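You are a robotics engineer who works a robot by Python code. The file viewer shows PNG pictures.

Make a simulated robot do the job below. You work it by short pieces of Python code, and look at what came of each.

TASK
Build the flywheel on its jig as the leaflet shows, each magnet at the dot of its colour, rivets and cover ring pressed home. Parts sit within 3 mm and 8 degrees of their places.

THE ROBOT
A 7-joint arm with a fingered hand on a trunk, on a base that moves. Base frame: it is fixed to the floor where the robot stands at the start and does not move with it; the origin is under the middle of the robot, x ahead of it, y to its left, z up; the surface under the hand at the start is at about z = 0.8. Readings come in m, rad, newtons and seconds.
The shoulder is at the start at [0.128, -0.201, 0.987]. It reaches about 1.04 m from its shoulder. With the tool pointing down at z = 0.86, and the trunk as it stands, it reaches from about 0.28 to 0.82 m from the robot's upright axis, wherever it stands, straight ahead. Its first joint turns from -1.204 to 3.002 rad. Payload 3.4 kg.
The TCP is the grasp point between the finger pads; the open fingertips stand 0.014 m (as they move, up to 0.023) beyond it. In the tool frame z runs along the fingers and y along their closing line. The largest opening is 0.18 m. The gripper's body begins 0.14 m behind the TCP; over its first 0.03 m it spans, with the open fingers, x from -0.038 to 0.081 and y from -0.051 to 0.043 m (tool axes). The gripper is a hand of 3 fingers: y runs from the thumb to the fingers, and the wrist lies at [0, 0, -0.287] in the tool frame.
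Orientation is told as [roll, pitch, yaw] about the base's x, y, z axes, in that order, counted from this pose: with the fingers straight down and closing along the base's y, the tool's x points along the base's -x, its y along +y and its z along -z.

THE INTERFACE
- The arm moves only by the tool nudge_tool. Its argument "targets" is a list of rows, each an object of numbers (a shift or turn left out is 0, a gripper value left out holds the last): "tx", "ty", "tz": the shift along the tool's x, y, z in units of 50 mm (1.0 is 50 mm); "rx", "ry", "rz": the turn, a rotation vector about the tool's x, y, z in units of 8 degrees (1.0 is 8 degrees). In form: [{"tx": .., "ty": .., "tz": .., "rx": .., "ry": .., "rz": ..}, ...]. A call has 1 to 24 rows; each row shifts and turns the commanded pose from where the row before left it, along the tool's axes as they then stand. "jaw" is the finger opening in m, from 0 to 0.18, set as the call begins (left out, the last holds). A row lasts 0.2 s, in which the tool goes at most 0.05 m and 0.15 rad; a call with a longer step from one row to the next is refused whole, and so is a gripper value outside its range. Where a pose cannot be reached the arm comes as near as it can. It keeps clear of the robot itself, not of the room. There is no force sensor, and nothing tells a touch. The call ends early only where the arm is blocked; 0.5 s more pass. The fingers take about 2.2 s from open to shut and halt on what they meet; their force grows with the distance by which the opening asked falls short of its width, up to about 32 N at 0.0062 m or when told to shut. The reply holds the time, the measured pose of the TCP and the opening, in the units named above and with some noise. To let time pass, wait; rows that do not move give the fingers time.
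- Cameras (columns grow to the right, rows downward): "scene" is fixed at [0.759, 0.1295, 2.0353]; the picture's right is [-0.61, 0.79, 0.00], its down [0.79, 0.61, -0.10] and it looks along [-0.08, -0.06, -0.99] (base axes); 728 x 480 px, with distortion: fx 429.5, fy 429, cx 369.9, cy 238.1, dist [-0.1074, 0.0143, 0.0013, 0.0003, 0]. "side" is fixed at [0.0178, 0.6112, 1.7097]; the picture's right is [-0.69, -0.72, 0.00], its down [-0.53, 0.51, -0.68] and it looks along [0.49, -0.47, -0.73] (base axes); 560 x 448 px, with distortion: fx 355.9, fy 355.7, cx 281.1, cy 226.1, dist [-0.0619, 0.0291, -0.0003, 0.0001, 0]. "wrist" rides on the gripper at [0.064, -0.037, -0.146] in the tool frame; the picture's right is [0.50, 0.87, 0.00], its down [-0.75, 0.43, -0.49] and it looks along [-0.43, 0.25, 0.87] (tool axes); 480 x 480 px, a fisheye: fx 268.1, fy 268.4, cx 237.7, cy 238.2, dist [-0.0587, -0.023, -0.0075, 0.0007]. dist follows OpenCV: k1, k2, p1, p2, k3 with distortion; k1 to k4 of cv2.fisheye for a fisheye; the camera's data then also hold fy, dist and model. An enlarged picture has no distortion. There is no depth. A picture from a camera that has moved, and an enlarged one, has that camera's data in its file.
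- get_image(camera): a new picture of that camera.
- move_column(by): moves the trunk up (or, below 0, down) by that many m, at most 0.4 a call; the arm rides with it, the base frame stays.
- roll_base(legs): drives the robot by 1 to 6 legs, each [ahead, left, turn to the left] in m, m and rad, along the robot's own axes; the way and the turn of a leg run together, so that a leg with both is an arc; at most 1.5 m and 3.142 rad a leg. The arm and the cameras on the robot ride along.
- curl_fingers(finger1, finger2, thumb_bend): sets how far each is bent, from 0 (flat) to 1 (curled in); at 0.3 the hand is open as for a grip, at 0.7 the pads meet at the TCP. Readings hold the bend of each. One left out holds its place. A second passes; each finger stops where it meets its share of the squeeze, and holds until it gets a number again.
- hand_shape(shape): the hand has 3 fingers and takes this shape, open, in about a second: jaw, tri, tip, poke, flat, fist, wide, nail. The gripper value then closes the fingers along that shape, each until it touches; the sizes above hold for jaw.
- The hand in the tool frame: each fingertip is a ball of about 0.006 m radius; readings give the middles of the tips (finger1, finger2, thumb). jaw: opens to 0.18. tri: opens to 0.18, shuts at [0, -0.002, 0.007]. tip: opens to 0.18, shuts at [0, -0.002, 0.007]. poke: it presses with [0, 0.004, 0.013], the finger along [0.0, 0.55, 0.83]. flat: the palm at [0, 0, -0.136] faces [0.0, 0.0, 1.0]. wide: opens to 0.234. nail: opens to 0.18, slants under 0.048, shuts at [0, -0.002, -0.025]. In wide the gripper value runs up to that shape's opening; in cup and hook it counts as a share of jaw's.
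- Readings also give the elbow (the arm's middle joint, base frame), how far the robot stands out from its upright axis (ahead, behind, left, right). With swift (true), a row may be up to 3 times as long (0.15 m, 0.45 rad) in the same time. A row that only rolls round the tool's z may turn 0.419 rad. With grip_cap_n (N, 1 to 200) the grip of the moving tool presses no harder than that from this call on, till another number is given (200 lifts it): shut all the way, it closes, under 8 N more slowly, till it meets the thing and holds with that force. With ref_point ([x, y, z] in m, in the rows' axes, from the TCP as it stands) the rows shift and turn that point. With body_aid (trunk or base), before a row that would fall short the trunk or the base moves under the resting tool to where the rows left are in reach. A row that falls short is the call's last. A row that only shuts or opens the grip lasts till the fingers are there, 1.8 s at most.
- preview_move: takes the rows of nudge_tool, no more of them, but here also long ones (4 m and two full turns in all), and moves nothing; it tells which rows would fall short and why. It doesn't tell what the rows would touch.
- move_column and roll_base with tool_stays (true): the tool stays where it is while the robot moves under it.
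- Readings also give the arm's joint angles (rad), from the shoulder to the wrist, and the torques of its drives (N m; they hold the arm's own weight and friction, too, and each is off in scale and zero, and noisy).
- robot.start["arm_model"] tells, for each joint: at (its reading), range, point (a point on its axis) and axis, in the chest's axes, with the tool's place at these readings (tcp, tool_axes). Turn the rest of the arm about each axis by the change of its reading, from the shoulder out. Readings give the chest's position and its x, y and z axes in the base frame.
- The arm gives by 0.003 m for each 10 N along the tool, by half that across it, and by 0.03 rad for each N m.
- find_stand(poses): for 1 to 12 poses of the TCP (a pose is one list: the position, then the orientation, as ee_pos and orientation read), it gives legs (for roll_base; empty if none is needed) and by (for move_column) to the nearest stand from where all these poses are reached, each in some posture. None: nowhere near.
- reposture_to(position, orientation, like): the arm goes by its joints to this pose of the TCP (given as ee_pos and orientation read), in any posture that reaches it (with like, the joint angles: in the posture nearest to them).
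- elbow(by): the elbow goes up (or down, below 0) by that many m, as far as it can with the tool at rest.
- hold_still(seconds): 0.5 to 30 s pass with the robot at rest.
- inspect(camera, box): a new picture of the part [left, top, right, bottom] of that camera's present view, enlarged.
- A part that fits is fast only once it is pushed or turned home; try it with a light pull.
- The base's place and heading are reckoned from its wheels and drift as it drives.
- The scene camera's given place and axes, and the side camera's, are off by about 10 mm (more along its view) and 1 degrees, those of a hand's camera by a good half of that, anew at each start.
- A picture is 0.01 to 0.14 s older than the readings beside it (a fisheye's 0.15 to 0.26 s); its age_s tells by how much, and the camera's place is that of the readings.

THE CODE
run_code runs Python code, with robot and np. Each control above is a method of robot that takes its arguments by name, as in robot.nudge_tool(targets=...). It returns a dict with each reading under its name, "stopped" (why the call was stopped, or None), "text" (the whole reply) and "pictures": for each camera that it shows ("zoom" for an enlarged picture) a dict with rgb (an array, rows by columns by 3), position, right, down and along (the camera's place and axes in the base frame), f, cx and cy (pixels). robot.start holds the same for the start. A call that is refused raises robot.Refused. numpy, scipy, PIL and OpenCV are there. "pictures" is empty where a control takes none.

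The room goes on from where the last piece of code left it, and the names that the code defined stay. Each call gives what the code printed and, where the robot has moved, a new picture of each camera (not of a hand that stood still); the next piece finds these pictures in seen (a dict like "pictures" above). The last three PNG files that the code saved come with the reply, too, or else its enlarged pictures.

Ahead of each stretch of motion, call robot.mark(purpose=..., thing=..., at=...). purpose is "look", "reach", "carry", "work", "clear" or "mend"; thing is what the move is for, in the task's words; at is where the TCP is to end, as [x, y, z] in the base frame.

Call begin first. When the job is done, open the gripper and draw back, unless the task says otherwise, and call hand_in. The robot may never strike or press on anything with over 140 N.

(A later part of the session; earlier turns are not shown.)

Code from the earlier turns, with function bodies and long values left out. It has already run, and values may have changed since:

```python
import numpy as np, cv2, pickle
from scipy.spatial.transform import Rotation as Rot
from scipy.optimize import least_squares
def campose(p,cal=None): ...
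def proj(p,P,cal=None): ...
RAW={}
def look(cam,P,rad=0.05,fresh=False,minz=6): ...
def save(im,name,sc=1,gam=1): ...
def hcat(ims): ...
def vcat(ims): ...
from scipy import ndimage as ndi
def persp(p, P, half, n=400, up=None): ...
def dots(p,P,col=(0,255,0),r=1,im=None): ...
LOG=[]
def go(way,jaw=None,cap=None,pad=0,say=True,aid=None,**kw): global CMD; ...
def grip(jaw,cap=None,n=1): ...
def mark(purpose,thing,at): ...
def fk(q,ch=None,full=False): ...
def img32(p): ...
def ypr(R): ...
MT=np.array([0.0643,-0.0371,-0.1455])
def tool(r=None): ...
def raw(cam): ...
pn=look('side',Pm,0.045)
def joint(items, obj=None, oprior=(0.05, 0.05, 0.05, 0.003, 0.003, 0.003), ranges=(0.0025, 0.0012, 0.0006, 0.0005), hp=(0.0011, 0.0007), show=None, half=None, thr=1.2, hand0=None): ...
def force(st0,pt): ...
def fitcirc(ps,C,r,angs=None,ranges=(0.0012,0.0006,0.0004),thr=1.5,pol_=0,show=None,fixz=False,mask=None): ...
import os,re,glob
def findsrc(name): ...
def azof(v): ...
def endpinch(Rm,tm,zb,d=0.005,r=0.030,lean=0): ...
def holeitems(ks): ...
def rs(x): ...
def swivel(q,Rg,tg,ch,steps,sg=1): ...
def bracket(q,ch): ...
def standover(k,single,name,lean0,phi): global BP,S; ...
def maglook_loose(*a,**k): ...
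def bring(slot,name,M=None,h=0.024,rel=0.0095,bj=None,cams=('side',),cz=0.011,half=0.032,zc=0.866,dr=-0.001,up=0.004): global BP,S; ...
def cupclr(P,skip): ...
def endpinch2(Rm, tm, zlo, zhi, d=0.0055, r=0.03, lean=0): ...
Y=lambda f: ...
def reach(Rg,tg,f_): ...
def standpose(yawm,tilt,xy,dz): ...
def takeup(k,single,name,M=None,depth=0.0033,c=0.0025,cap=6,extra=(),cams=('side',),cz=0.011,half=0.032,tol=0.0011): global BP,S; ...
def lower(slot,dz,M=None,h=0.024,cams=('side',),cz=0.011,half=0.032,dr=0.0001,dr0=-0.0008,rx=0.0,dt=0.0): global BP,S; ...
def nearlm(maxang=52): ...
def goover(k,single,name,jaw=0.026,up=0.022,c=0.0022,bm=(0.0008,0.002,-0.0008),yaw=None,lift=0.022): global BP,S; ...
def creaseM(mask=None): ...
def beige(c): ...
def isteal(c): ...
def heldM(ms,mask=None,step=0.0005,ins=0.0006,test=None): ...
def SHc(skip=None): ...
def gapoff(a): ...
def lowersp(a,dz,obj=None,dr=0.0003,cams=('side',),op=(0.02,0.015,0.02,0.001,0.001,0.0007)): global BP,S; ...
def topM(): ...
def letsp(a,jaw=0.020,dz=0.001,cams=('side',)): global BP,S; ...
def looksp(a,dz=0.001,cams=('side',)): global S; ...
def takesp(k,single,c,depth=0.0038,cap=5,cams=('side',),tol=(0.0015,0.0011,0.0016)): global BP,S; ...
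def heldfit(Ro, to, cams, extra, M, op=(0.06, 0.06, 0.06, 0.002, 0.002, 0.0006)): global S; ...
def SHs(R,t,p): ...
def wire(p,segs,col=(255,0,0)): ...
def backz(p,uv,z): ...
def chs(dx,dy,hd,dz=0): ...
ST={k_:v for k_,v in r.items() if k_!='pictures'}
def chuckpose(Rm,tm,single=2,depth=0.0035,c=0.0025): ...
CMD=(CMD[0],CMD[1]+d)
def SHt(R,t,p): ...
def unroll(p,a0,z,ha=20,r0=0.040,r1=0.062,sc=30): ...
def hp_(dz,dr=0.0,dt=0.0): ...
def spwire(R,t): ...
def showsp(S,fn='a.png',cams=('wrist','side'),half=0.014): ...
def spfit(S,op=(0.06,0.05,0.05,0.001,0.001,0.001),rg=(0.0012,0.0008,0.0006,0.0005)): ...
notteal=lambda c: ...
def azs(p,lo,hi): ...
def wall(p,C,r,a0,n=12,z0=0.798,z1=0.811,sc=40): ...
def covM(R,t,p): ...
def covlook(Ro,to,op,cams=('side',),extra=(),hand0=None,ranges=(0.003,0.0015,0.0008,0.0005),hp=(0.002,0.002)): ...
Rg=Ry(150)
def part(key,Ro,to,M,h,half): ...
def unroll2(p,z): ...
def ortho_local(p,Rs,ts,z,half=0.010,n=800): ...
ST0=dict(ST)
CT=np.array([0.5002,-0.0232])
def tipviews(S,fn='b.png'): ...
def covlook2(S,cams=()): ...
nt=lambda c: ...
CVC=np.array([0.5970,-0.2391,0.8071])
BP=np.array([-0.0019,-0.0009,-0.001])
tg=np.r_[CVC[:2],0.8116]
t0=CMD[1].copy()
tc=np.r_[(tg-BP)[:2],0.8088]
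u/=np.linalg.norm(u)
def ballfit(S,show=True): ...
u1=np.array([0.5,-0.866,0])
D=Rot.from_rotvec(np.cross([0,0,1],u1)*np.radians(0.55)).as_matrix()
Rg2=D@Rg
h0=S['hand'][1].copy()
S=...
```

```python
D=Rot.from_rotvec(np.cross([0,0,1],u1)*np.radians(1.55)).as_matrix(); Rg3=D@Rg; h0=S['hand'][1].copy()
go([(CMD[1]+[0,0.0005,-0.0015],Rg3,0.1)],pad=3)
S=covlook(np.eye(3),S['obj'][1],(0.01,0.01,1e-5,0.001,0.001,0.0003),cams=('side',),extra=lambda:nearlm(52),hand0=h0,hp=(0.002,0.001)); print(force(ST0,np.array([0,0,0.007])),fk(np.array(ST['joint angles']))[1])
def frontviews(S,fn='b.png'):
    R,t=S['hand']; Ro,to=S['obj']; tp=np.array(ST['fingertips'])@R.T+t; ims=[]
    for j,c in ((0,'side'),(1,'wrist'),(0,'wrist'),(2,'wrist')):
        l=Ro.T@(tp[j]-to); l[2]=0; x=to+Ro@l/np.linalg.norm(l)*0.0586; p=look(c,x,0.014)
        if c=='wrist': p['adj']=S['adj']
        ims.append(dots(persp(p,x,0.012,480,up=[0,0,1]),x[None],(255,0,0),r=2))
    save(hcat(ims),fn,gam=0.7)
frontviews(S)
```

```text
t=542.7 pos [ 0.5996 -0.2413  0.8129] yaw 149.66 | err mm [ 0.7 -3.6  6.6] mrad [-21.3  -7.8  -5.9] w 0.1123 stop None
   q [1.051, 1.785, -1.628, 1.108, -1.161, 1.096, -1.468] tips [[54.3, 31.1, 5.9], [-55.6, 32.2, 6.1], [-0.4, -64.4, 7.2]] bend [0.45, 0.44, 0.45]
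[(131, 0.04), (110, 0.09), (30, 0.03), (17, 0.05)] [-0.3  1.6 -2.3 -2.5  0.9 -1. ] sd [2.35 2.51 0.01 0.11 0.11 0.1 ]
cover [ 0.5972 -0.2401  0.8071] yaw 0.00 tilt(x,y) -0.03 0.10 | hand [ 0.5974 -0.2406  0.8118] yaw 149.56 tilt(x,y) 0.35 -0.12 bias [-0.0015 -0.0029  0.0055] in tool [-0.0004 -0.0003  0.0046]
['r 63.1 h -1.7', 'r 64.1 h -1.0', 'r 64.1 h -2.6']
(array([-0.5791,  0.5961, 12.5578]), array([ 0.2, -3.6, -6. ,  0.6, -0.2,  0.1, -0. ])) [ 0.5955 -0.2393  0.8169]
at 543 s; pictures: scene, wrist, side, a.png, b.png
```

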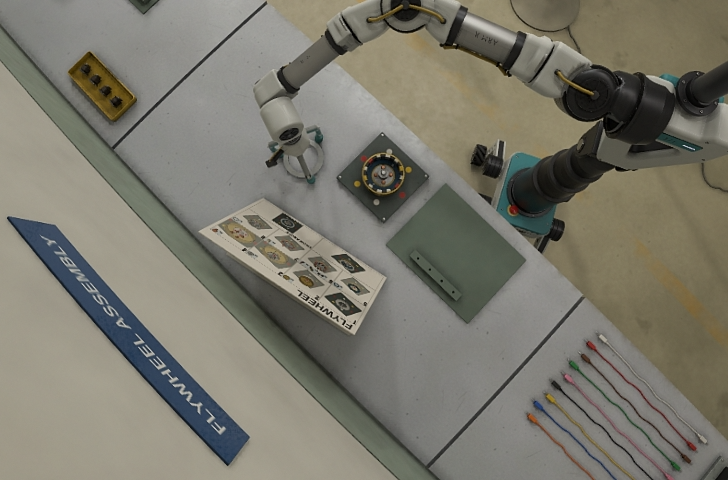

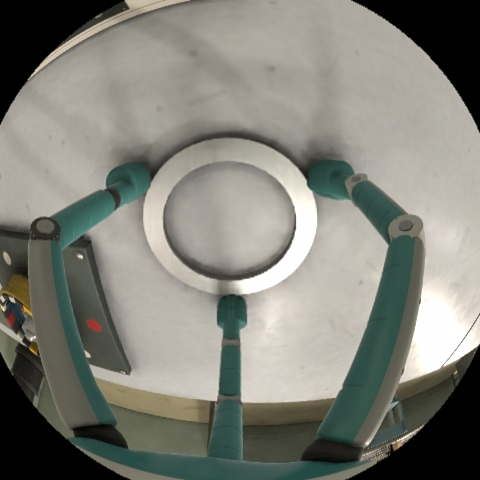

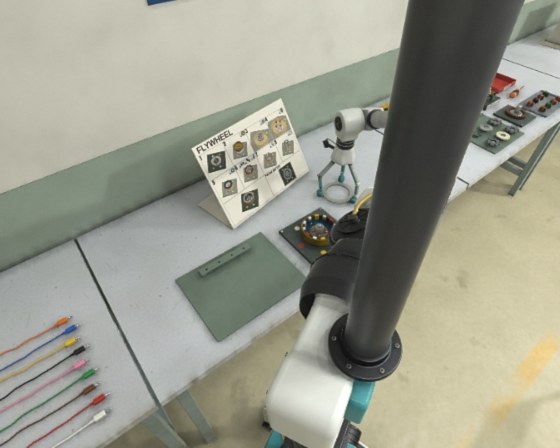

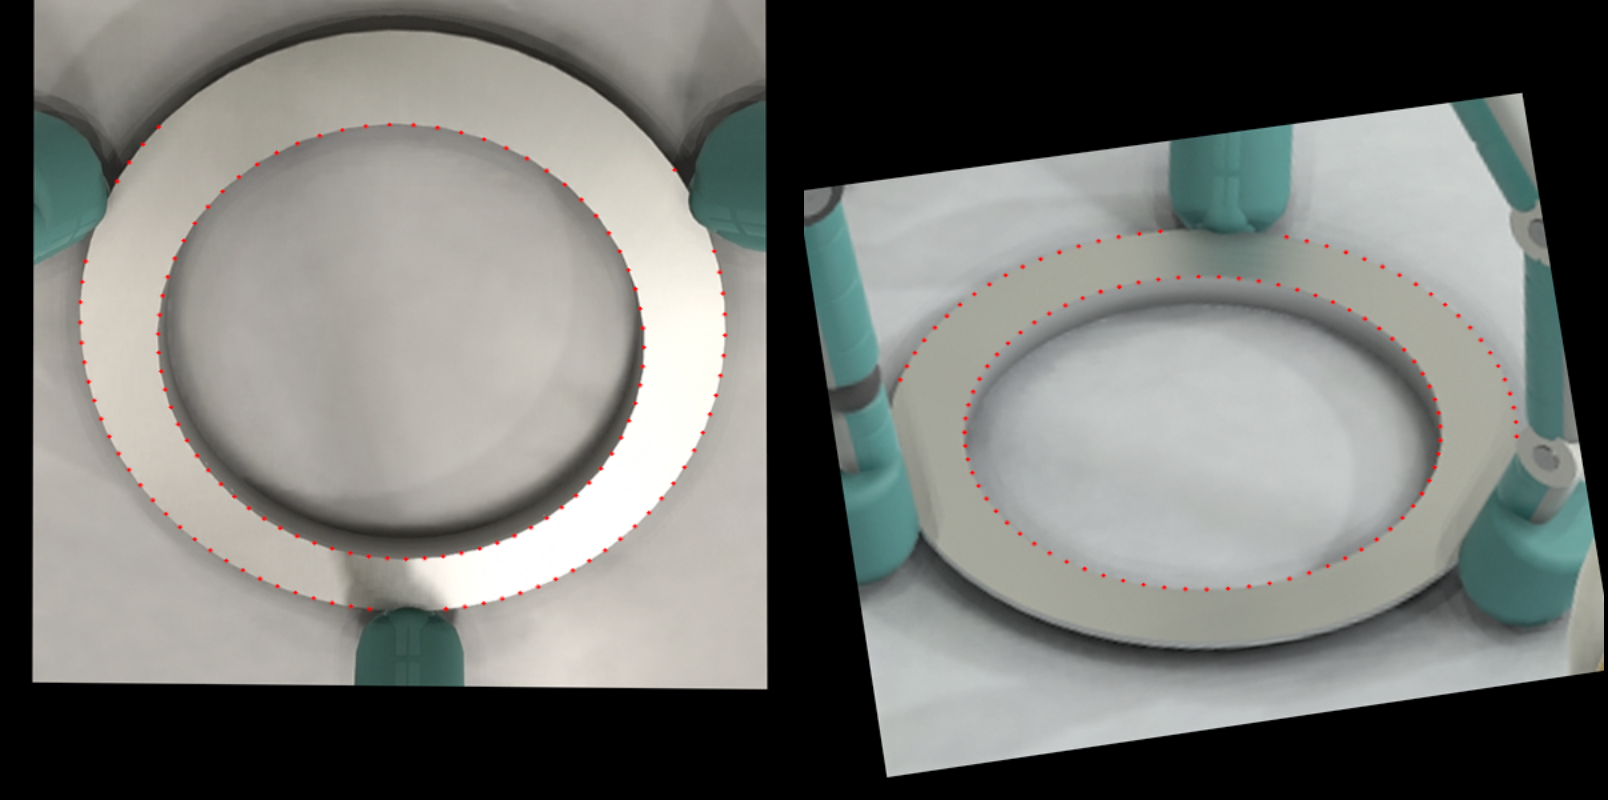

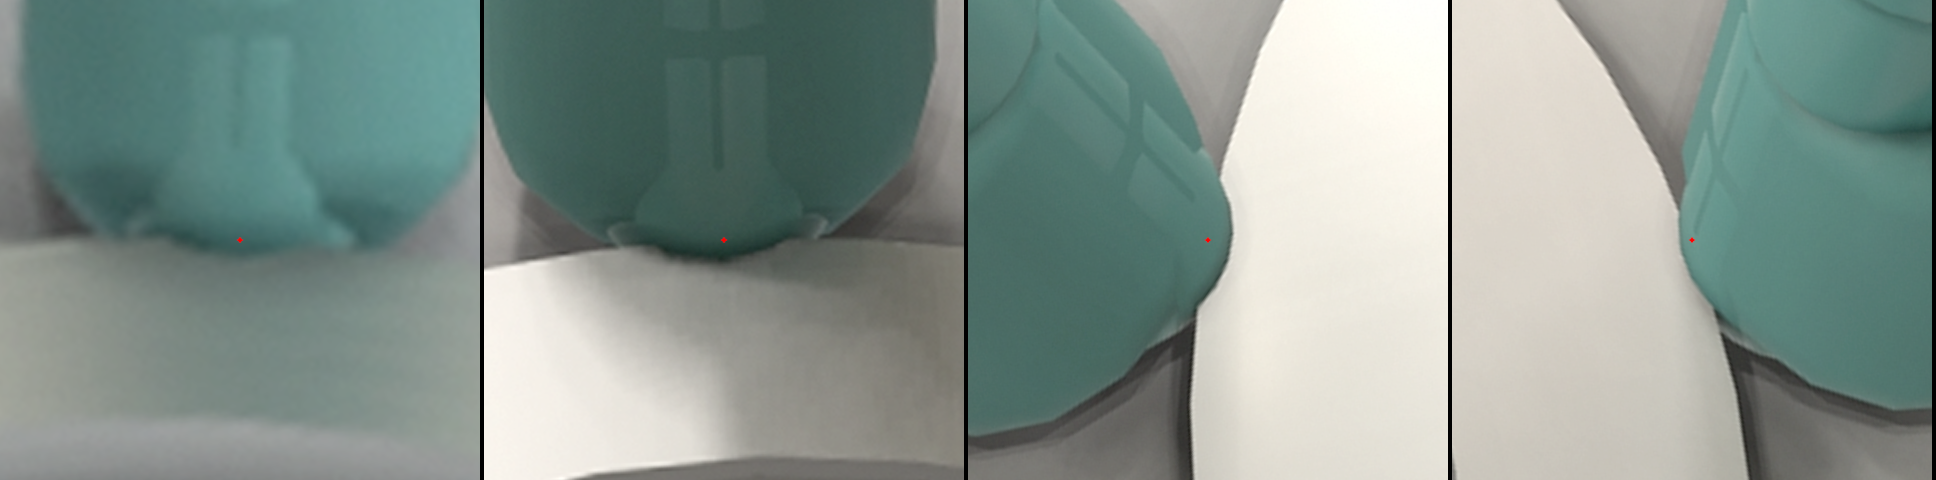

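```python
mark('carry','cover ring',np.r_[CT,0.8605]); S_before=S
BP=np.array([-0.0017,-0.001,-0.001]); Rg4=Rot.from_rotvec(np.cross([0,0,1],u1)*np.radians(0.3)).as_matrix()@Rg
xy=S['hand'][1][:2]-BP[:2]
go([(np.r_[xy,0.8135],Rg4,0.1),(np.r_[xy,0.8195],Rg4,0.1)],pad=3,rnd=0.001)
import time; t_=time.time()
raw('wrist'); pw=look('wrist',S['obj'][1]+[0,0,0.006],0.068); ex=nearlm(52)
sh=[]; S1=joint([(pw,covM,'obj',0.0002)]+ex,(np.eye(3),S['obj'][1]+[0,0,0.006]),oprior=(0.04,0.04,1e-5,0.002,0.002,0.004),hp=(0.003,0.0015),hand0=CMD[1]+BP,ranges=(0.004,0.002,0.001,0.0005),show=sh,half=0.075)
R,t=S1['hand']; Ro,to=S1['obj']; print(S1['fit'],'cover',to,ypr(Ro),'hand',t,'in tool',R.T@(to-t),'rel tilt',np.round(np.degrees(np.cross(-R[:,2],Ro[:,2])@R),2))
R,t=S['hand']; Ro,to=S['obj']; print('before in tool',R.T@(to-t),'rel tilt',np.round(np.degrees(np.cross(-R[:,2],Ro[:,2])@R),2),time.time()-t_)
save(sh[0],'a.png',gam=0.8)
```

```text
t=544.0 pos [ 0.5979 -0.2402  0.8198] yaw 149.71 | err mm [-1.2 -0.6  0.3] mrad [-0.5  4.3 -5. ] w 0.1135 stop None
   q [1.049, 1.805, -1.604, 1.131, -1.178, 1.11, -1.454] tips [[54.9, 32.6, 6.7], [-54.9, 31.3, 8.1], [-0.3, -63.1, 6.9]] bend [0.45, 0.44, 0.45]
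[(132, 0.04), (30, 0.02), (22, 0.02)] cover [ 0.5976 -0.2405  0.8073] yaw 0.00 tilt(x,y) 0.05 0.07 hand [ 0.5974 -0.2407  0.8183] in tool [ 0.0001 -0.0002  0.0109] rel tilt [-0.08  0.25  0.  ]
before in tool [-0.0004 -0.0003  0.0046] rel tilt [ 0.    0.44 -0.  ] 5.492640972137451
at 544 s; pictures: scene, wrist, side, a.png
```

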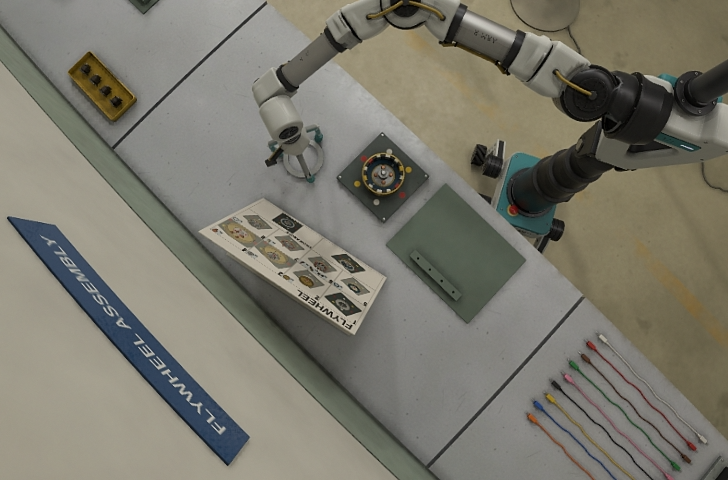

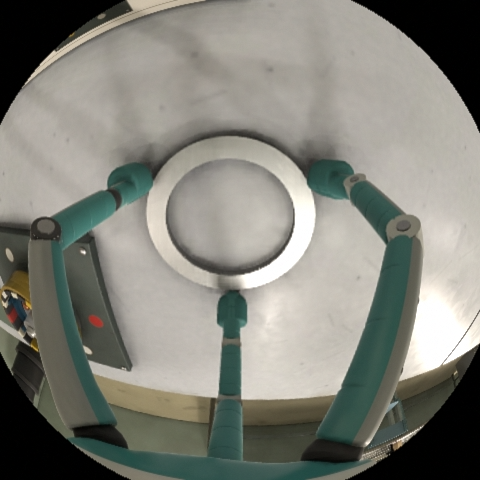

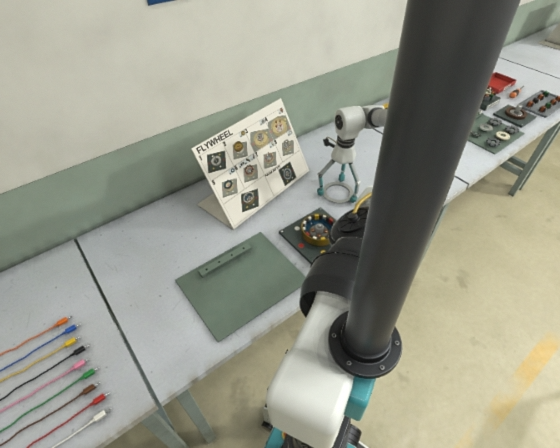

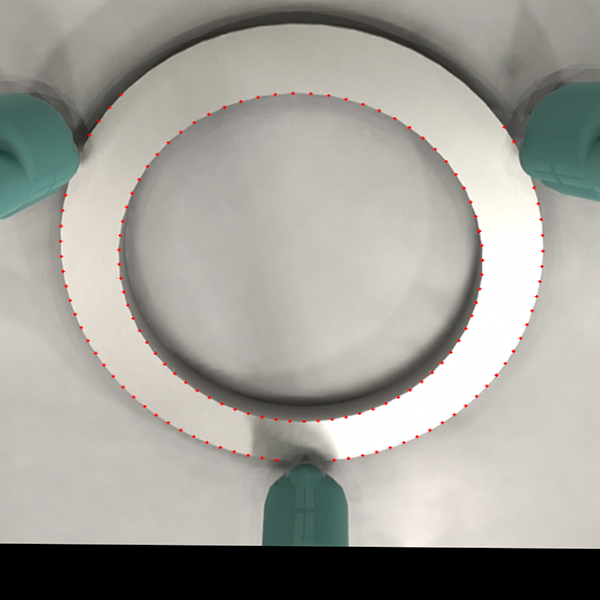

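```python
import json
fs=sorted(glob.glob('/workdir/runs/start0/pics/*.json'),key=lambda f:int(os.path.basename(f).split('_')[0]))
print(len(fs)); j=json.load(open(fs[500])); print({k_:(v if not isinstance(v,(list,dict)) else '..') for k_,v in j.items()})
tgt=np.array([0.6843,0.3567,0.8505]); hits=[]
for f in fs[:1500]:
    j=json.load(open(f)); 
    p_=j.get('position')
    if p_ is not None and abs(p_[2]-0.9965)<0.002 and np.linalg.norm(np.array(p_[:2])-tgt[:2])<0.078: hits.append(os.path.basename(f))
print(hits)
```

```text
3290
{'position': '..', 'right': '..', 'down': '..', 'along': '..', 'f': 1790.6, 'cx': 309.2, 'cy': 1588.5, 'age_s': 0.217}
[]
at 544 s; pictures: none, as the robot has not moved
```

```python
st=[s for s,c in LOG if s['shape']=='nail'][-1]; Rn,tn=tool(st); cpos=tn+Rn@MT; print(cpos,ypr(Rn@np.diag([-1,1,-1])))
hits=[]
for f in fs:
    j=json.load(open(f)); p_=j.get('position')
    if p_ is not None and np.linalg.norm(np.array(p_)-cpos)<0.006: hits.append(os.path.basename(f)[:-5])
print(hits)
```

```text
[0.7629 0.3353 0.9921] yaw 133.88 tilt(x,y) 2.91 -0.30
['833_wrist', '834_zoom', '837_wrist', '838_wrist', '839_zoom', '841_zoom', '842_wrist', '843_zoom', '845_zoom', '847_wrist']
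at 544 s; pictures: none, as the robot has not moved
```

```python
from PIL import Image
nm=[os.path.basename(f)[:-5] for f in fs if 836<=int(os.path.basename(f).split('_')[0])<=848]; print(nm)
L=lambda n:np.array(Image.open('/workdir/runs/start0/pics/%s.png'%n).convert('RGB'))
sel=[n for n in nm if 'zoom' in n]+['842_wrist']
ims=[cv2.resize(L(n),(640,int(640*L(n).shape[0]/L(n).shape[1]))) for n in sel]
ims=[np.pad(i,((0,max(0,640-i.shape[0])),(0,0),(0,0)))[:640] for i in ims]
while len(ims)%3: ims.append(np.zeros((640,640,3),np.uint8))
print(sel); save(vcat([hcat(ims[i:i+3]) for i in range(0,len(ims),3)]),'a.png',gam=0.7)
```

```text
['836_zoom', '837_wrist', '837_scene', '837_side', '838_wrist', '839_zoom', '840_zoom', '841_zoom', '842_wrist', '843_zoom', '844_zoom', '845_zoom', '847_scene', '847_wrist', '847_side']
['836_zoom', '839_zoom', '840_zoom', '841_zoom', '843_zoom', '844_zoom', '845_zoom', '842_wrist']
at 544 s; pictures: a.png
```

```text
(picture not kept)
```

```python
CVC=S1['obj'][1].copy(); CVC[2]=0.8071; BP=S1['hand'][1]-CMD[1]
mark('mend','cover ring',np.r_[CVC[:2],0.8116])
Rg5=Rot.from_rotvec(np.cross([0,0,1],u1)*np.radians(0.8)).as_matrix()@Rg; xy=CVC[:2]-BP[:2]
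go([(np.r_[xy,0.8175],Rg5,0.04),(np.r_[xy,0.8075],Rg5,0.1)],jaw=0.121,pad=1,rnd=0.001)
grip(0.111,cap=12,n=5)
S=covlook(np.eye(3),CVC,(0.01,0.01,1e-5,0.001,0.001,0.0003),cams=('side',),extra=lambda:nearlm(52),hand0=np.r_[CVC[:2],0.8118],hp=(0.002,0.001)); print(force(ST0,np.array([0,0,0.007])),fk(np.array(ST['joint angles']))[1])
frontviews(S)
```

```text
t=545.2 pos [ 0.6    -0.2401  0.8131] yaw 149.54 | err mm [ 0.8 -0.7  5.6] mrad [-13.9  -0.1  -7.9] w 0.1192 stop None
   q [1.042, 1.791, -1.62, 1.117, -1.166, 1.094, -1.461] tips [[56.9, 33.2, 7.2], [-58.0, 34.5, 7.6], [-0.2, -66.8, 7.1]] bend [0.43, 0.43, 0.43]
t=547.1 pos [ 0.5992 -0.2412  0.8131] yaw 149.54 | err mm [ 0.  -1.8  5.6] mrad [-14.2  -4.6  -8. ] w 0.1111 stop None
   q [1.042, 1.789, -1.621, 1.114, -1.164, 1.091, -1.464] tips [[53.5, 30.3, 7.0], [-54.8, 32.5, 6.9], [0.2, -63.3, 7.5]] bend [0.45, 0.45, 0.45]
[(128, 0.04), (109, 0.07), (30, 0.03)] [-0.4  0.3 -2.4 -2.2 -0.1 -0.5] sd [2.34 2.54 0.01 0.13 0.15 0.13]
cover [ 0.5973 -0.2419  0.8072] yaw 0.00 tilt(x,y) -0.05 0.11 | hand [ 0.597  -0.2417  0.812 ] yaw 149.43 tilt(x,y) 0.16 0.13 bias [-0.0021 -0.0023  0.0045] in tool [ 0.0003 -0.      0.0048]
['r 61.2 h -2.2', 'r 64.0 h -1.8', 'r 63.2 h -2.8']
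(array([1.0886, 0.0669, 9.1749]), array([-0.1, -2.2, -5.3,  1. , -0.3,  0.2,  0.1])) [ 0.5947 -0.2423  0.8171]
at 547 s; pictures: scene, wrist, side, a.png, b.png
```

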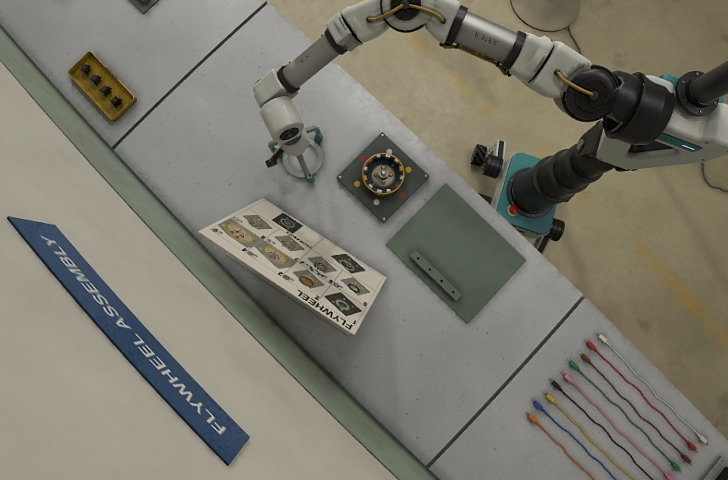

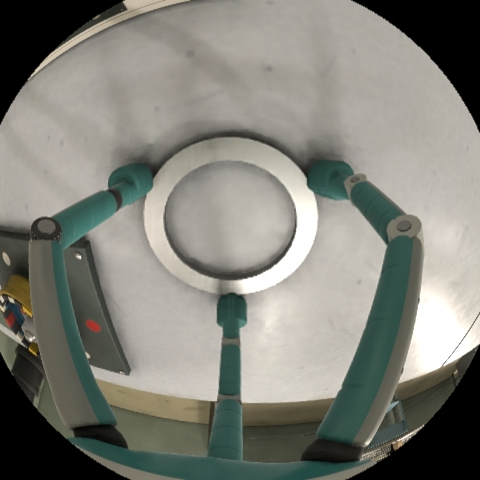

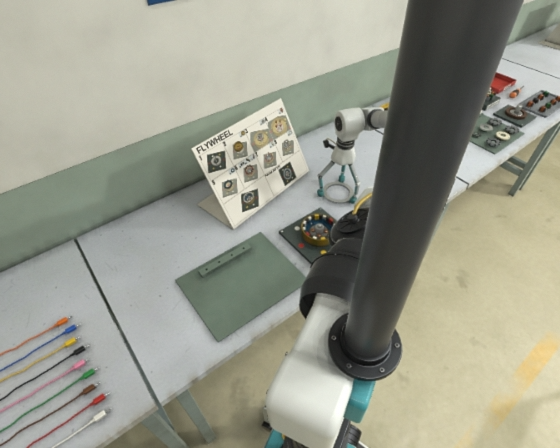

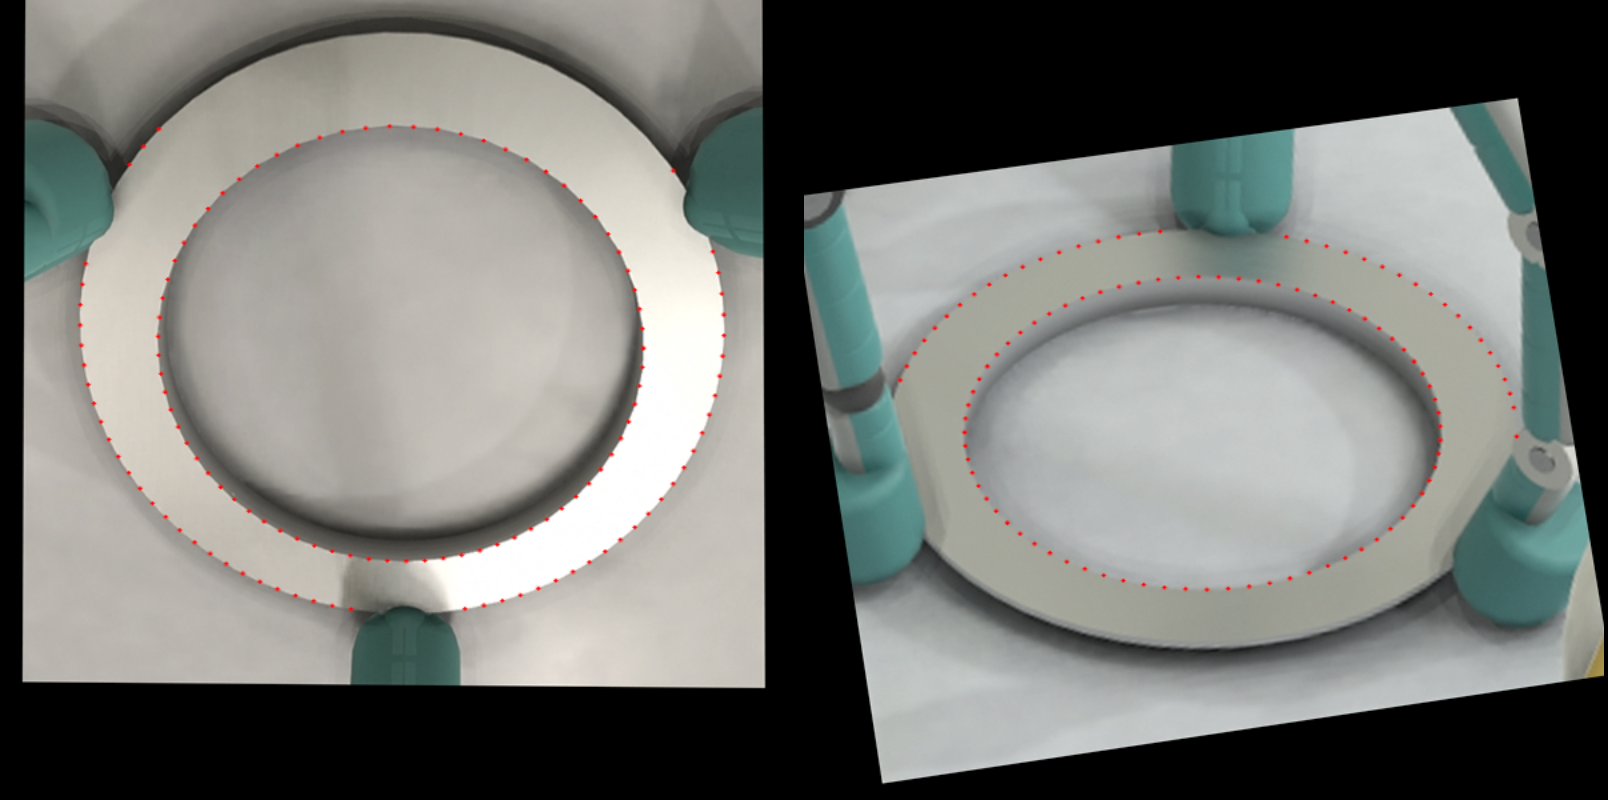

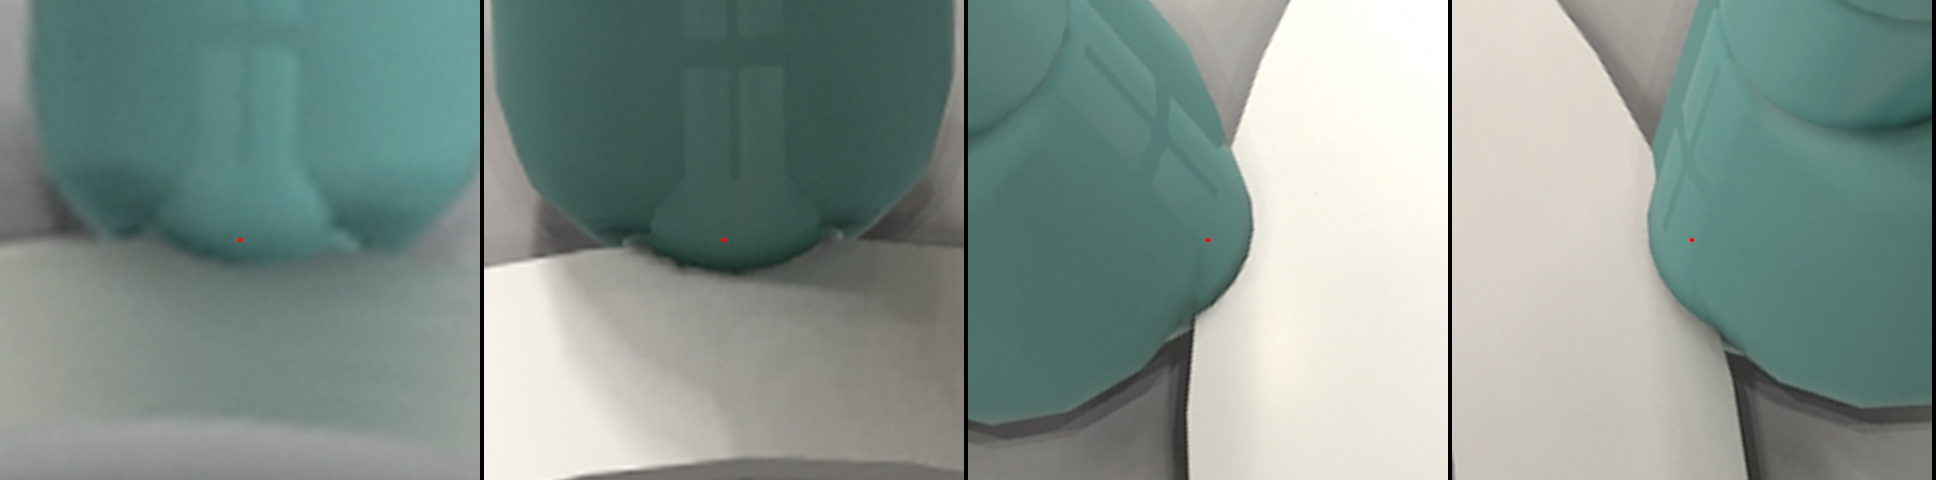

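```python
import inspect
w=robot.get_image(camera='wrist')['pictures']['wrist']
from PIL import Image
Image.fromarray(w['rgb']).resize((960,960)).save('w.png')
s=robot.get_image(camera='side')['pictures']['side']
Image.fromarray(s['rgb']).resize((1120,896)).save('s.png')
print({k:(v if not isinstance(v,dict) else '...') for k,v in ST.items() if k!='text'})
print(S.keys())
```

```text
{'stopped': None, 'clock': 547.1, 'ee_pos': [0.5992, -0.2412, 0.8131], 'orientation': [0.003, -0.001, 2.61], 'gripper_width': 0.1111, 'shape': 'jaw', 'bend': [0.45, 0.45, 0.45], 'fingertips': [[0.0535, 0.0303, 0.007], [-0.0548, 0.0325, 0.0069], [0.0002, -0.0633, 0.0075]], 'joint angles': [1.042, 1.789, -1.621, 1.114, -1.164, 1.091, -1.464], 'joint torques': [0.21, 10.67, 3.83, -0.65, 0.3, 0.27, 0.15], 'elbow': [0.2894, -0.1352, 1.2608], "joints allow a turn about the tool's z of": [4.538, -1.396], 'trunk travel left (down, up)': [-0.339, 0.204], 'robot x, y, heading': [0.0977, 0.4139, 0.361], 'stands out': [0.337, 0.282, 0.27, 0.894], 'chest position': [0.1124, 0.411, 1.2309], 'chest axes': [[0.9364, 0.3483, -0.0441], [-0.3484, 0.9373, 0.005], [0.0431, 0.0107, 0.999]]}
dict_keys(['hand', 'obj', 'sd', 'adj', 'fit', 'dh', 'RI'])
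at 547 s; pictures: w.png, s.png
```

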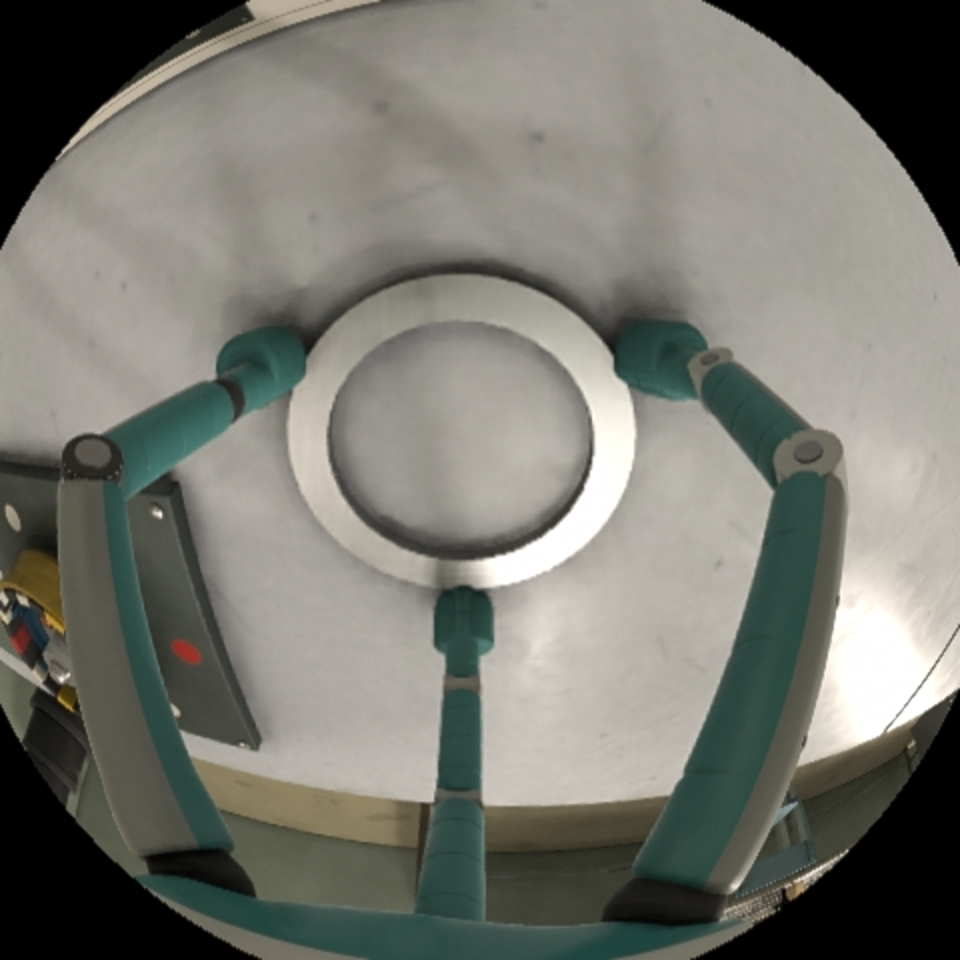

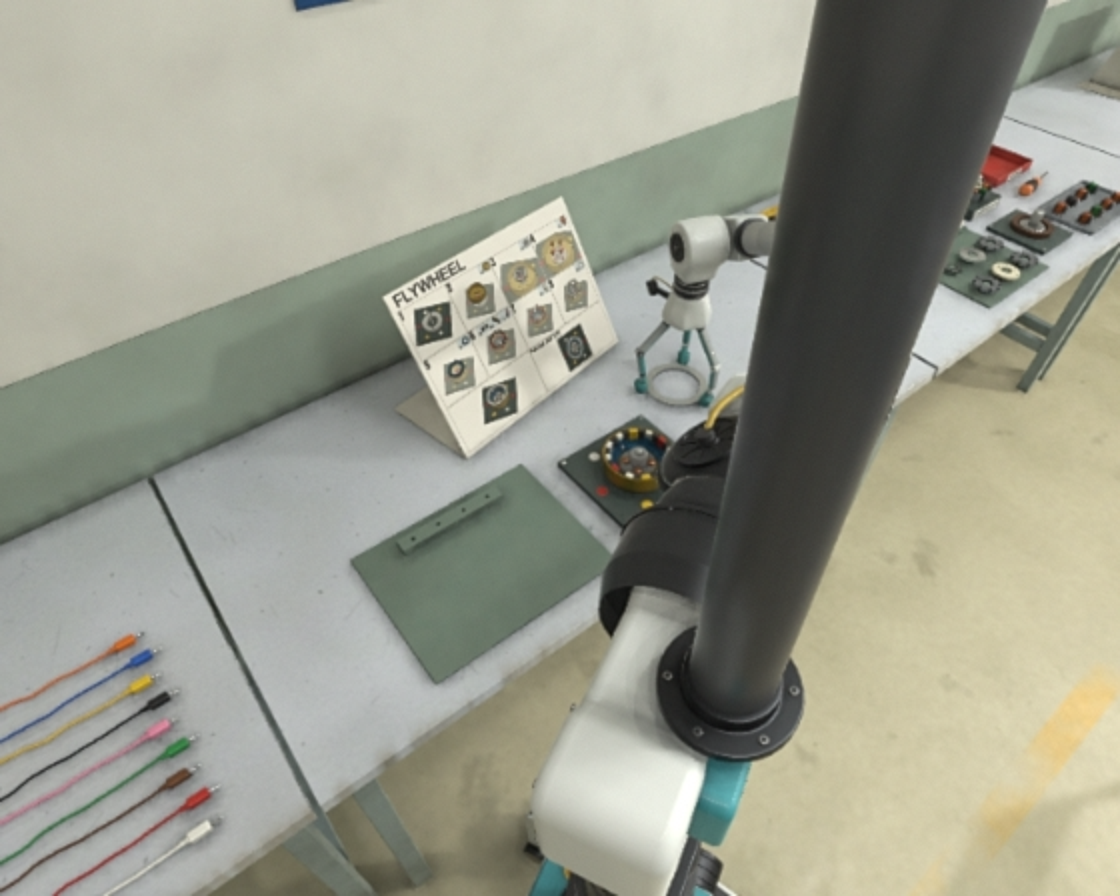

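```python
xy=S['hand'][1][:2]-BP[:2]
print(xy, S['hand'][1], S['obj'][1], S['RI'][1])
from scipy.spatial.transform import Rotation as Rot
rv=Rot.from_matrix(Rg5@Rg.T).as_rotvec(); print(np.degrees(rv))
Rg3=Rot.from_rotvec(rv*0.4).as_matrix()@Rg
mark('carry','cover ring',[0.5001,-0.0232,0.865])
go([([xy[0],xy[1],0.8135],Rg5,0.1),([xy[0],xy[1],0.8195],Rg3,0.1)],pad=3)
raw('wrist')
Sx=S
best=[]
ex=nearlm(52)
for dz in (0,0.003,0.006):
    S1=joint([(look('wrist',S['obj'][1]+[0,0,dz],0.068),covM,'obj',0.0002)]+ex,(S['obj'][0],S['obj'][1]+[0,0,dz]),oprior=(0.06,0.06,1e-5,0.003,0.003,0.005),hp=(0.002,0.0015),hand0=CMD[1]+BP,ranges=(0.004,0.002,0.001,0.0005))
    R,t=S1['hand']; print(dz,S1['fit'][0],S1['obj'][1],ypr(S1['obj'][0]),'in tool',R.T@(S1['obj'][1]-t))
Image.fromarray(RAW['wrist']['rgb']).resize((960,960)).save('w.png')
```

```text
[ 0.5987 -0.2406] [ 0.597  -0.2417  0.812 ] [ 0.5973 -0.2419  0.8072] [ 0.0003 -0.      0.0048]
[ 0.6928  0.4    -0.    ]
t=549.0 pos [ 0.5986 -0.2417  0.8208] yaw 150.23 | err mm [-0.1 -1.1  1.3] mrad [-2.7  2.9  4. ] w 0.1105 stop None
   q [1.042, 1.803, -1.599, 1.126, -1.175, 1.112, -1.466] tips [[52.4, 30.3, 6.9], [-52.9, 31.2, 7.4], [-0.5, -61.8, 6.2]] bend [0.46, 0.45, 0.45]
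0 (129, 0.02) [ 0.5948 -0.2408  0.8074] yaw 0.00 tilt(x,y) 0.06 -0.01 in tool [-0.0032  0.0005  0.0115]
0.003 (129, 0.02) [ 0.5948 -0.2409  0.8074] yaw 0.00 tilt(x,y) 0.07 -0.02 in tool [-0.0032  0.0005  0.0115]
0.006 (129, 0.02) [ 0.5949 -0.2409  0.8075] yaw 0.00 tilt(x,y) 0.05 -0.00 in tool [-0.0032  0.0005  0.0115]
at 549 s; pictures: scene, wrist, side, w.png
```

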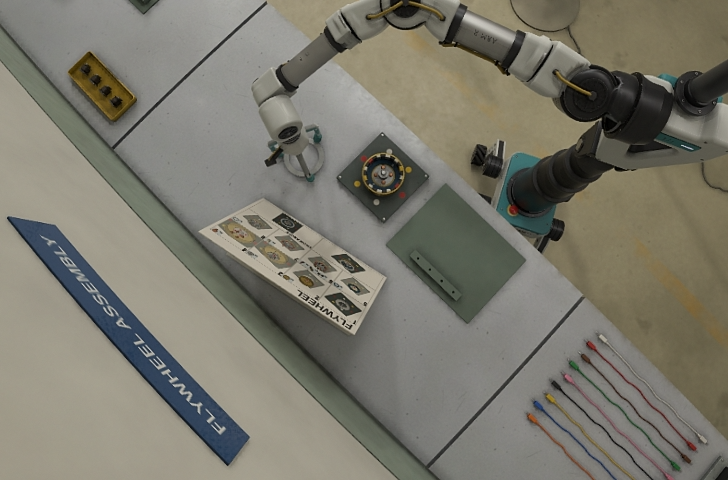

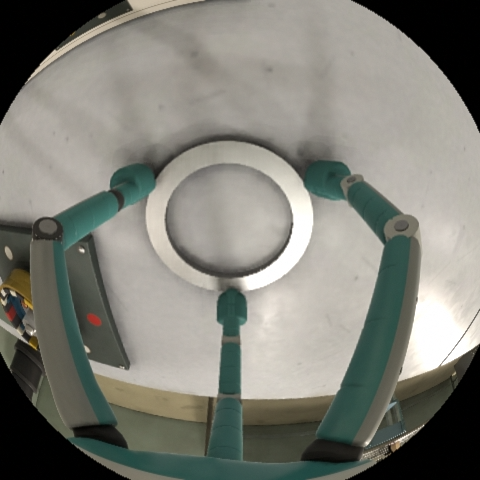

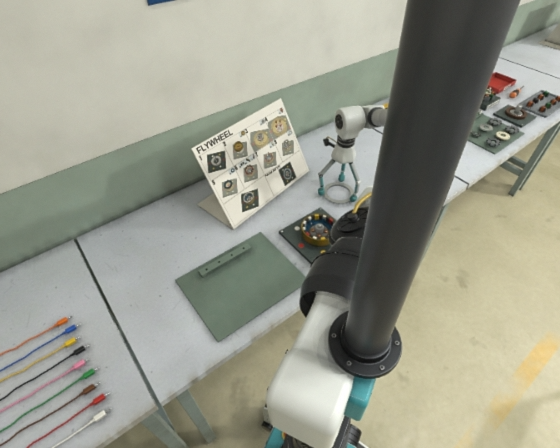

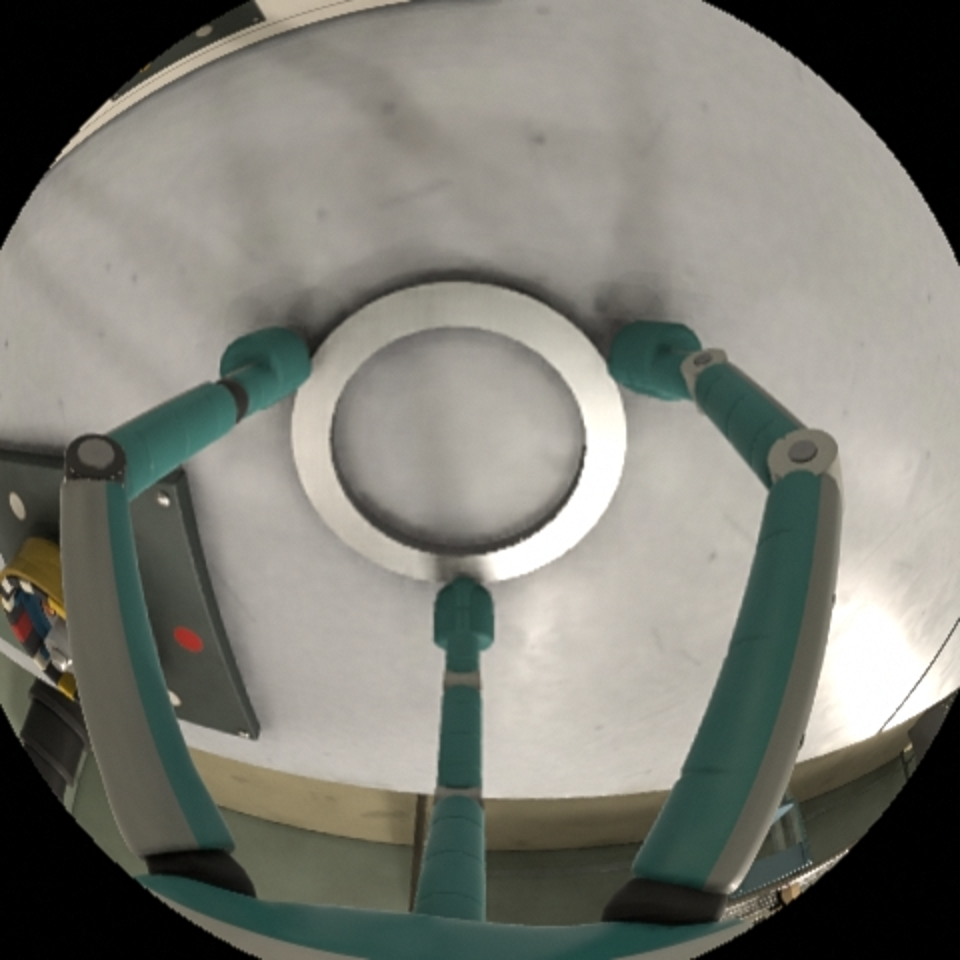

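```python
from collections import Counter
print(Counter(l[0].get('shape') for l in LOG))
seen_=set()
for st,cm in LOG:
    if st.get('shape') in('nail','tip','tri'):
        key=(st['shape'],round(st['gripper_width'],3))
        if key in seen_: continue
        seen_.add(key)
        print(st['clock'],st['shape'],st['gripper_width'],np.round(np.array(st['fingertips'])*1000,1).tolist(),st['bend'],np.round(st['ee_pos'],4))
print(robot.start.keys())
print(robot.start['text'][:3000])
```

```text
Counter({'jaw': 155, 'fingers': 131, 'poke': 24, 'nail': 2})
105.6 nail 0.1774 [[80.3, 46.6, 8.5], [-84.0, 47.8, 6.5], [1.0, -94.2, 7.9]] [0.31, 0.3, 0.31] [0.6843 0.3567 0.8506]
108.4 nail 0.0189 [[11.3, 7.6, -25.5], [-12.0, 7.5, -25.6], [-0.1, -14.3, -26.8]] [0.72, 0.72, 0.48] [0.6843 0.3567 0.8505]
dict_keys(['stopped', 'text', 'clock', 'ee_pos', 'orientation', 'gripper_width', 'shape', 'bend', 'fingertips', 'joint angles', 'joint torques', 'elbow', 'trunk travel left (down, up)', 'robot x, y, heading', 'stands out', 'chest position', 'chest axes', 'pictures', 'arm_model'])
clock: 0.0
ee_pos: [0.4901, -0.19, 1.0617]
orientation: [-0.001, 0.004, 0.0]
gripper_width: 0.1802
shape: jaw
bend: [0.3, 0.3, 0.3]
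fingertips: [[0.0838, 0.0482, 0.0069], [-0.083, 0.0482, 0.0071], [0.0004, -0.0958, 0.0073]]
joint angles: [2.73, 0.824, -1.646, 1.649, -0.97, 2.011, 2.512]
joint torques: [16.2, -6.67, 7.2, -4.01, 0.71, 0.21, 0.02]
elbow: [0.3295, -0.4614, 1.1869]
trunk travel left (down, up): [-0.1, 0.442]
robot x, y, heading: [0.0023, 0.0014, 0.001]
stands out: [0.599, 0.256, 0.238, 0.541]
chest position: [0.1146, -0.0037, 0.9931]
chest axes: [[0.9296, 0.0016, -0.3686], [0.0, 1.0, 0.0044], [0.3686, -0.0041, 0.9296]]
at 549 s; pictures: none, as the robot has not moved
```

```python
import os,glob
print(os.getcwd()); print(sorted(os.listdir('.')))
for i,(st,cm) in enumerate(LOG):
    if 100<st['clock']<120: print(i,st['clock'],st['shape'],st['gripper_width'],np.round(np.array(st['fingertips'])*1000,1).tolist(),st['bend'],np.round(st['ee_pos'],4))
big=[(k,type(v).__name__) for k,v in globals().items() if isinstance(v,dict) and ('rgb' in v or any(isinstance(x,dict) and 'rgb' in x for x in list(v.values())[:3]))]
print(big)
```

```text
/workdir/runs/start0
['.link', '.mark', '.new', '.shown', 'a.png', 'b.png', 'c.png', 'lib.py', 'lib10.py', 'lib11.py', 'lib12.py', 'lib13.py', 'lib14.py', 'lib15.py', 'lib16.py', 'lib17.py', 'lib18.py', 'lib19.py', 'lib2.py', 'lib20.py', 'lib21.py', 'lib22.py', 'lib3.py', 'lib4.py', 'lib5.py', 'lib6.py', 'lib7.py', 'lib8.py', 'lib9.py', 'now.json', 'pics', 'printed.txt', 's.png', 'scene.png', 'side.png', 'w.png', 'wrist.png', 'z1.png', 'z2.png', 'z3.png']
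66 100.5 fingers 0.0076 [[10.7, 7.0, 7.6], [-84.0, 47.8, 6.5], [0.5, -12.6, 7.3]] [0.67, 0.3, 0.67] [0.6832 0.3595 0.8344]
67 101.6 fingers 0.0076 [[10.7, 7.0, 7.6], [-84.0, 47.8, 6.5], [0.5, -12.6, 7.3]] [0.67, 0.3, 0.67] [0.6853 0.3579 0.8194]
68 102.7 fingers 0.0 [[6.0, 5.2, 7.0], [-84.0, 47.8, 6.5], [-0.2, -6.4, 7.1]] [0.7, 0.3, 0.7] [0.6849 0.3571 0.8204]
69 103.6 fingers 0.0076 [[10.4, 6.7, 7.1], [-84.0, 47.8, 6.5], [-0.1, -12.7, 7.3]] [0.67, 0.3, 0.66] [0.6841 0.3585 0.82  ]
70 104.7 fingers 0.0076 [[10.4, 6.7, 7.1], [-84.0, 47.8, 6.5], [-0.1, -12.7, 7.3]] [0.67, 0.3, 0.66] [0.6832 0.3575 0.8502]
71 105.6 nail 0.1774 [[80.3, 46.6, 8.5], [-84.0, 47.8, 6.5], [1.0, -94.2, 7.9]] [0.31, 0.3, 0.31] [0.6843 0.3567 0.8506]
72 108.4 nail 0.0189 [[11.3, 7.6, -25.5], [-12.0, 7.5, -25.6], [-0.1, -14.3, -26.8]] [0.72, 0.72, 0.48] [0.6843 0.3567 0.8505]
73 109.9 fingers 0.0002 [[2.1, 1.7, -13.8], [-20.7, 11.7, -13.2], [0.0, -7.3, -14.0]] [0.74, 0.65, 0.55] [0.6843 0.3567 0.8505]
74 114.6 fingers 0.0155 [[15.2, 9.5, 6.8], [-71.0, 40.2, 8.7], [0.1, -17.2, 8.1]] [0.65, 0.36, 0.66] [0.6858 0.358  0.8301]
75 115.7 fingers 0.0155 [[15.2, 9.5, 6.8], [-82.7, 47.8, 8.0], [0.1, -17.2, 8.1]] [0.65, 0.3, 0.66] [0.6842 0.3569 0.8224]
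76 119.5 fingers 0.0155 [[14.1, 9.6, 7.2], [-82.7, 47.8, 8.0], [0.1, -17.2, 8.1]] [0.65, 0.3, 0.66] [0.6931 0.3554 0.8223]
[('seen', 'dict'), ('z1', 'dict'), ('z2', 'dict'), ('z3', 'dict'), ('RAW', 'dict'), ('pj', 'dict'), ('p', 'dict'), ('pc', 'dict'), ('ph', 'dict'), ('q', 'dict'), ('pb', 'dict'), ('pr', 'dict'), ('pw', 'dict'), ('ps_', 'dict'), ('pd', 'dict'), ('p0', 'dict'), ('s', 'dict'), ('pd2', 'dict'), ('pd1', 'dict'), ('b', 'dict'), ('pn', 'dict'), ('pdA', 'dict'), ('pdB', 'dict'), ('pw0', 'dict'), ('pm_', 'dict'), ('pwt', 'dict'), ('pdt', 'dict'), ('pj_', 'dict'), ('q2', 'dict'), ('pt', 'dict'), ('pw_', 'dict'), ('pf', 'dict'), ('w', 'dict'), ('pwz', 'dict'), ('psz', 'dict'), ('pst', 'dict'), ('sc', 'dict'), ('pw2', 'dict'), ('pd_', 'dict'), ('pW', 'dict'), ('pW2a', 'dict'), ('pR', 'dict'), ('pR1a', 'dict'), ('pW2b', 'dict'), ('pY1a', 'dict'), ('pY1b', 'dict'), ('psn', 'dict'), ('psd', 'dict'), ('a_', 'dict')]
at 549 s; pictures: none, as the robot has not moved
```

```python
S=dict(S1); R,t=S['hand']; S['RI']=(R.T@S['obj'][0],R.T@(S['obj'][1]-t))
tipviews(S,'b.png')
print([k for k in pn.keys()], pn['rgb'].shape, pn.get('cam'), pn['position'])
Image.fromarray(pn['rgb']).resize((900,int(900*pn['rgb'].shape[0]/pn['rgb'].shape[1]))).save('c.png')
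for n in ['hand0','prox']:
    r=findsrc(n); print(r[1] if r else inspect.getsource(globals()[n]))
```

```text
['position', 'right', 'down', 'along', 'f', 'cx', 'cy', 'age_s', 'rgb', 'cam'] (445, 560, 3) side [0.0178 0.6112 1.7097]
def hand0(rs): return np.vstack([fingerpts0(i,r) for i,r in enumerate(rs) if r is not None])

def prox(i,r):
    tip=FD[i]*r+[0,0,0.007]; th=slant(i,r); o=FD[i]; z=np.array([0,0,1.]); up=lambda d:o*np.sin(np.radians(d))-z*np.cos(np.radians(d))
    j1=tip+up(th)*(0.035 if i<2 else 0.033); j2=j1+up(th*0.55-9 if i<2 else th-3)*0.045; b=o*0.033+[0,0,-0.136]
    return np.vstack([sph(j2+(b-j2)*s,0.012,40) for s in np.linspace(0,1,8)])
at 549 s; pictures: b.png, c.png
```

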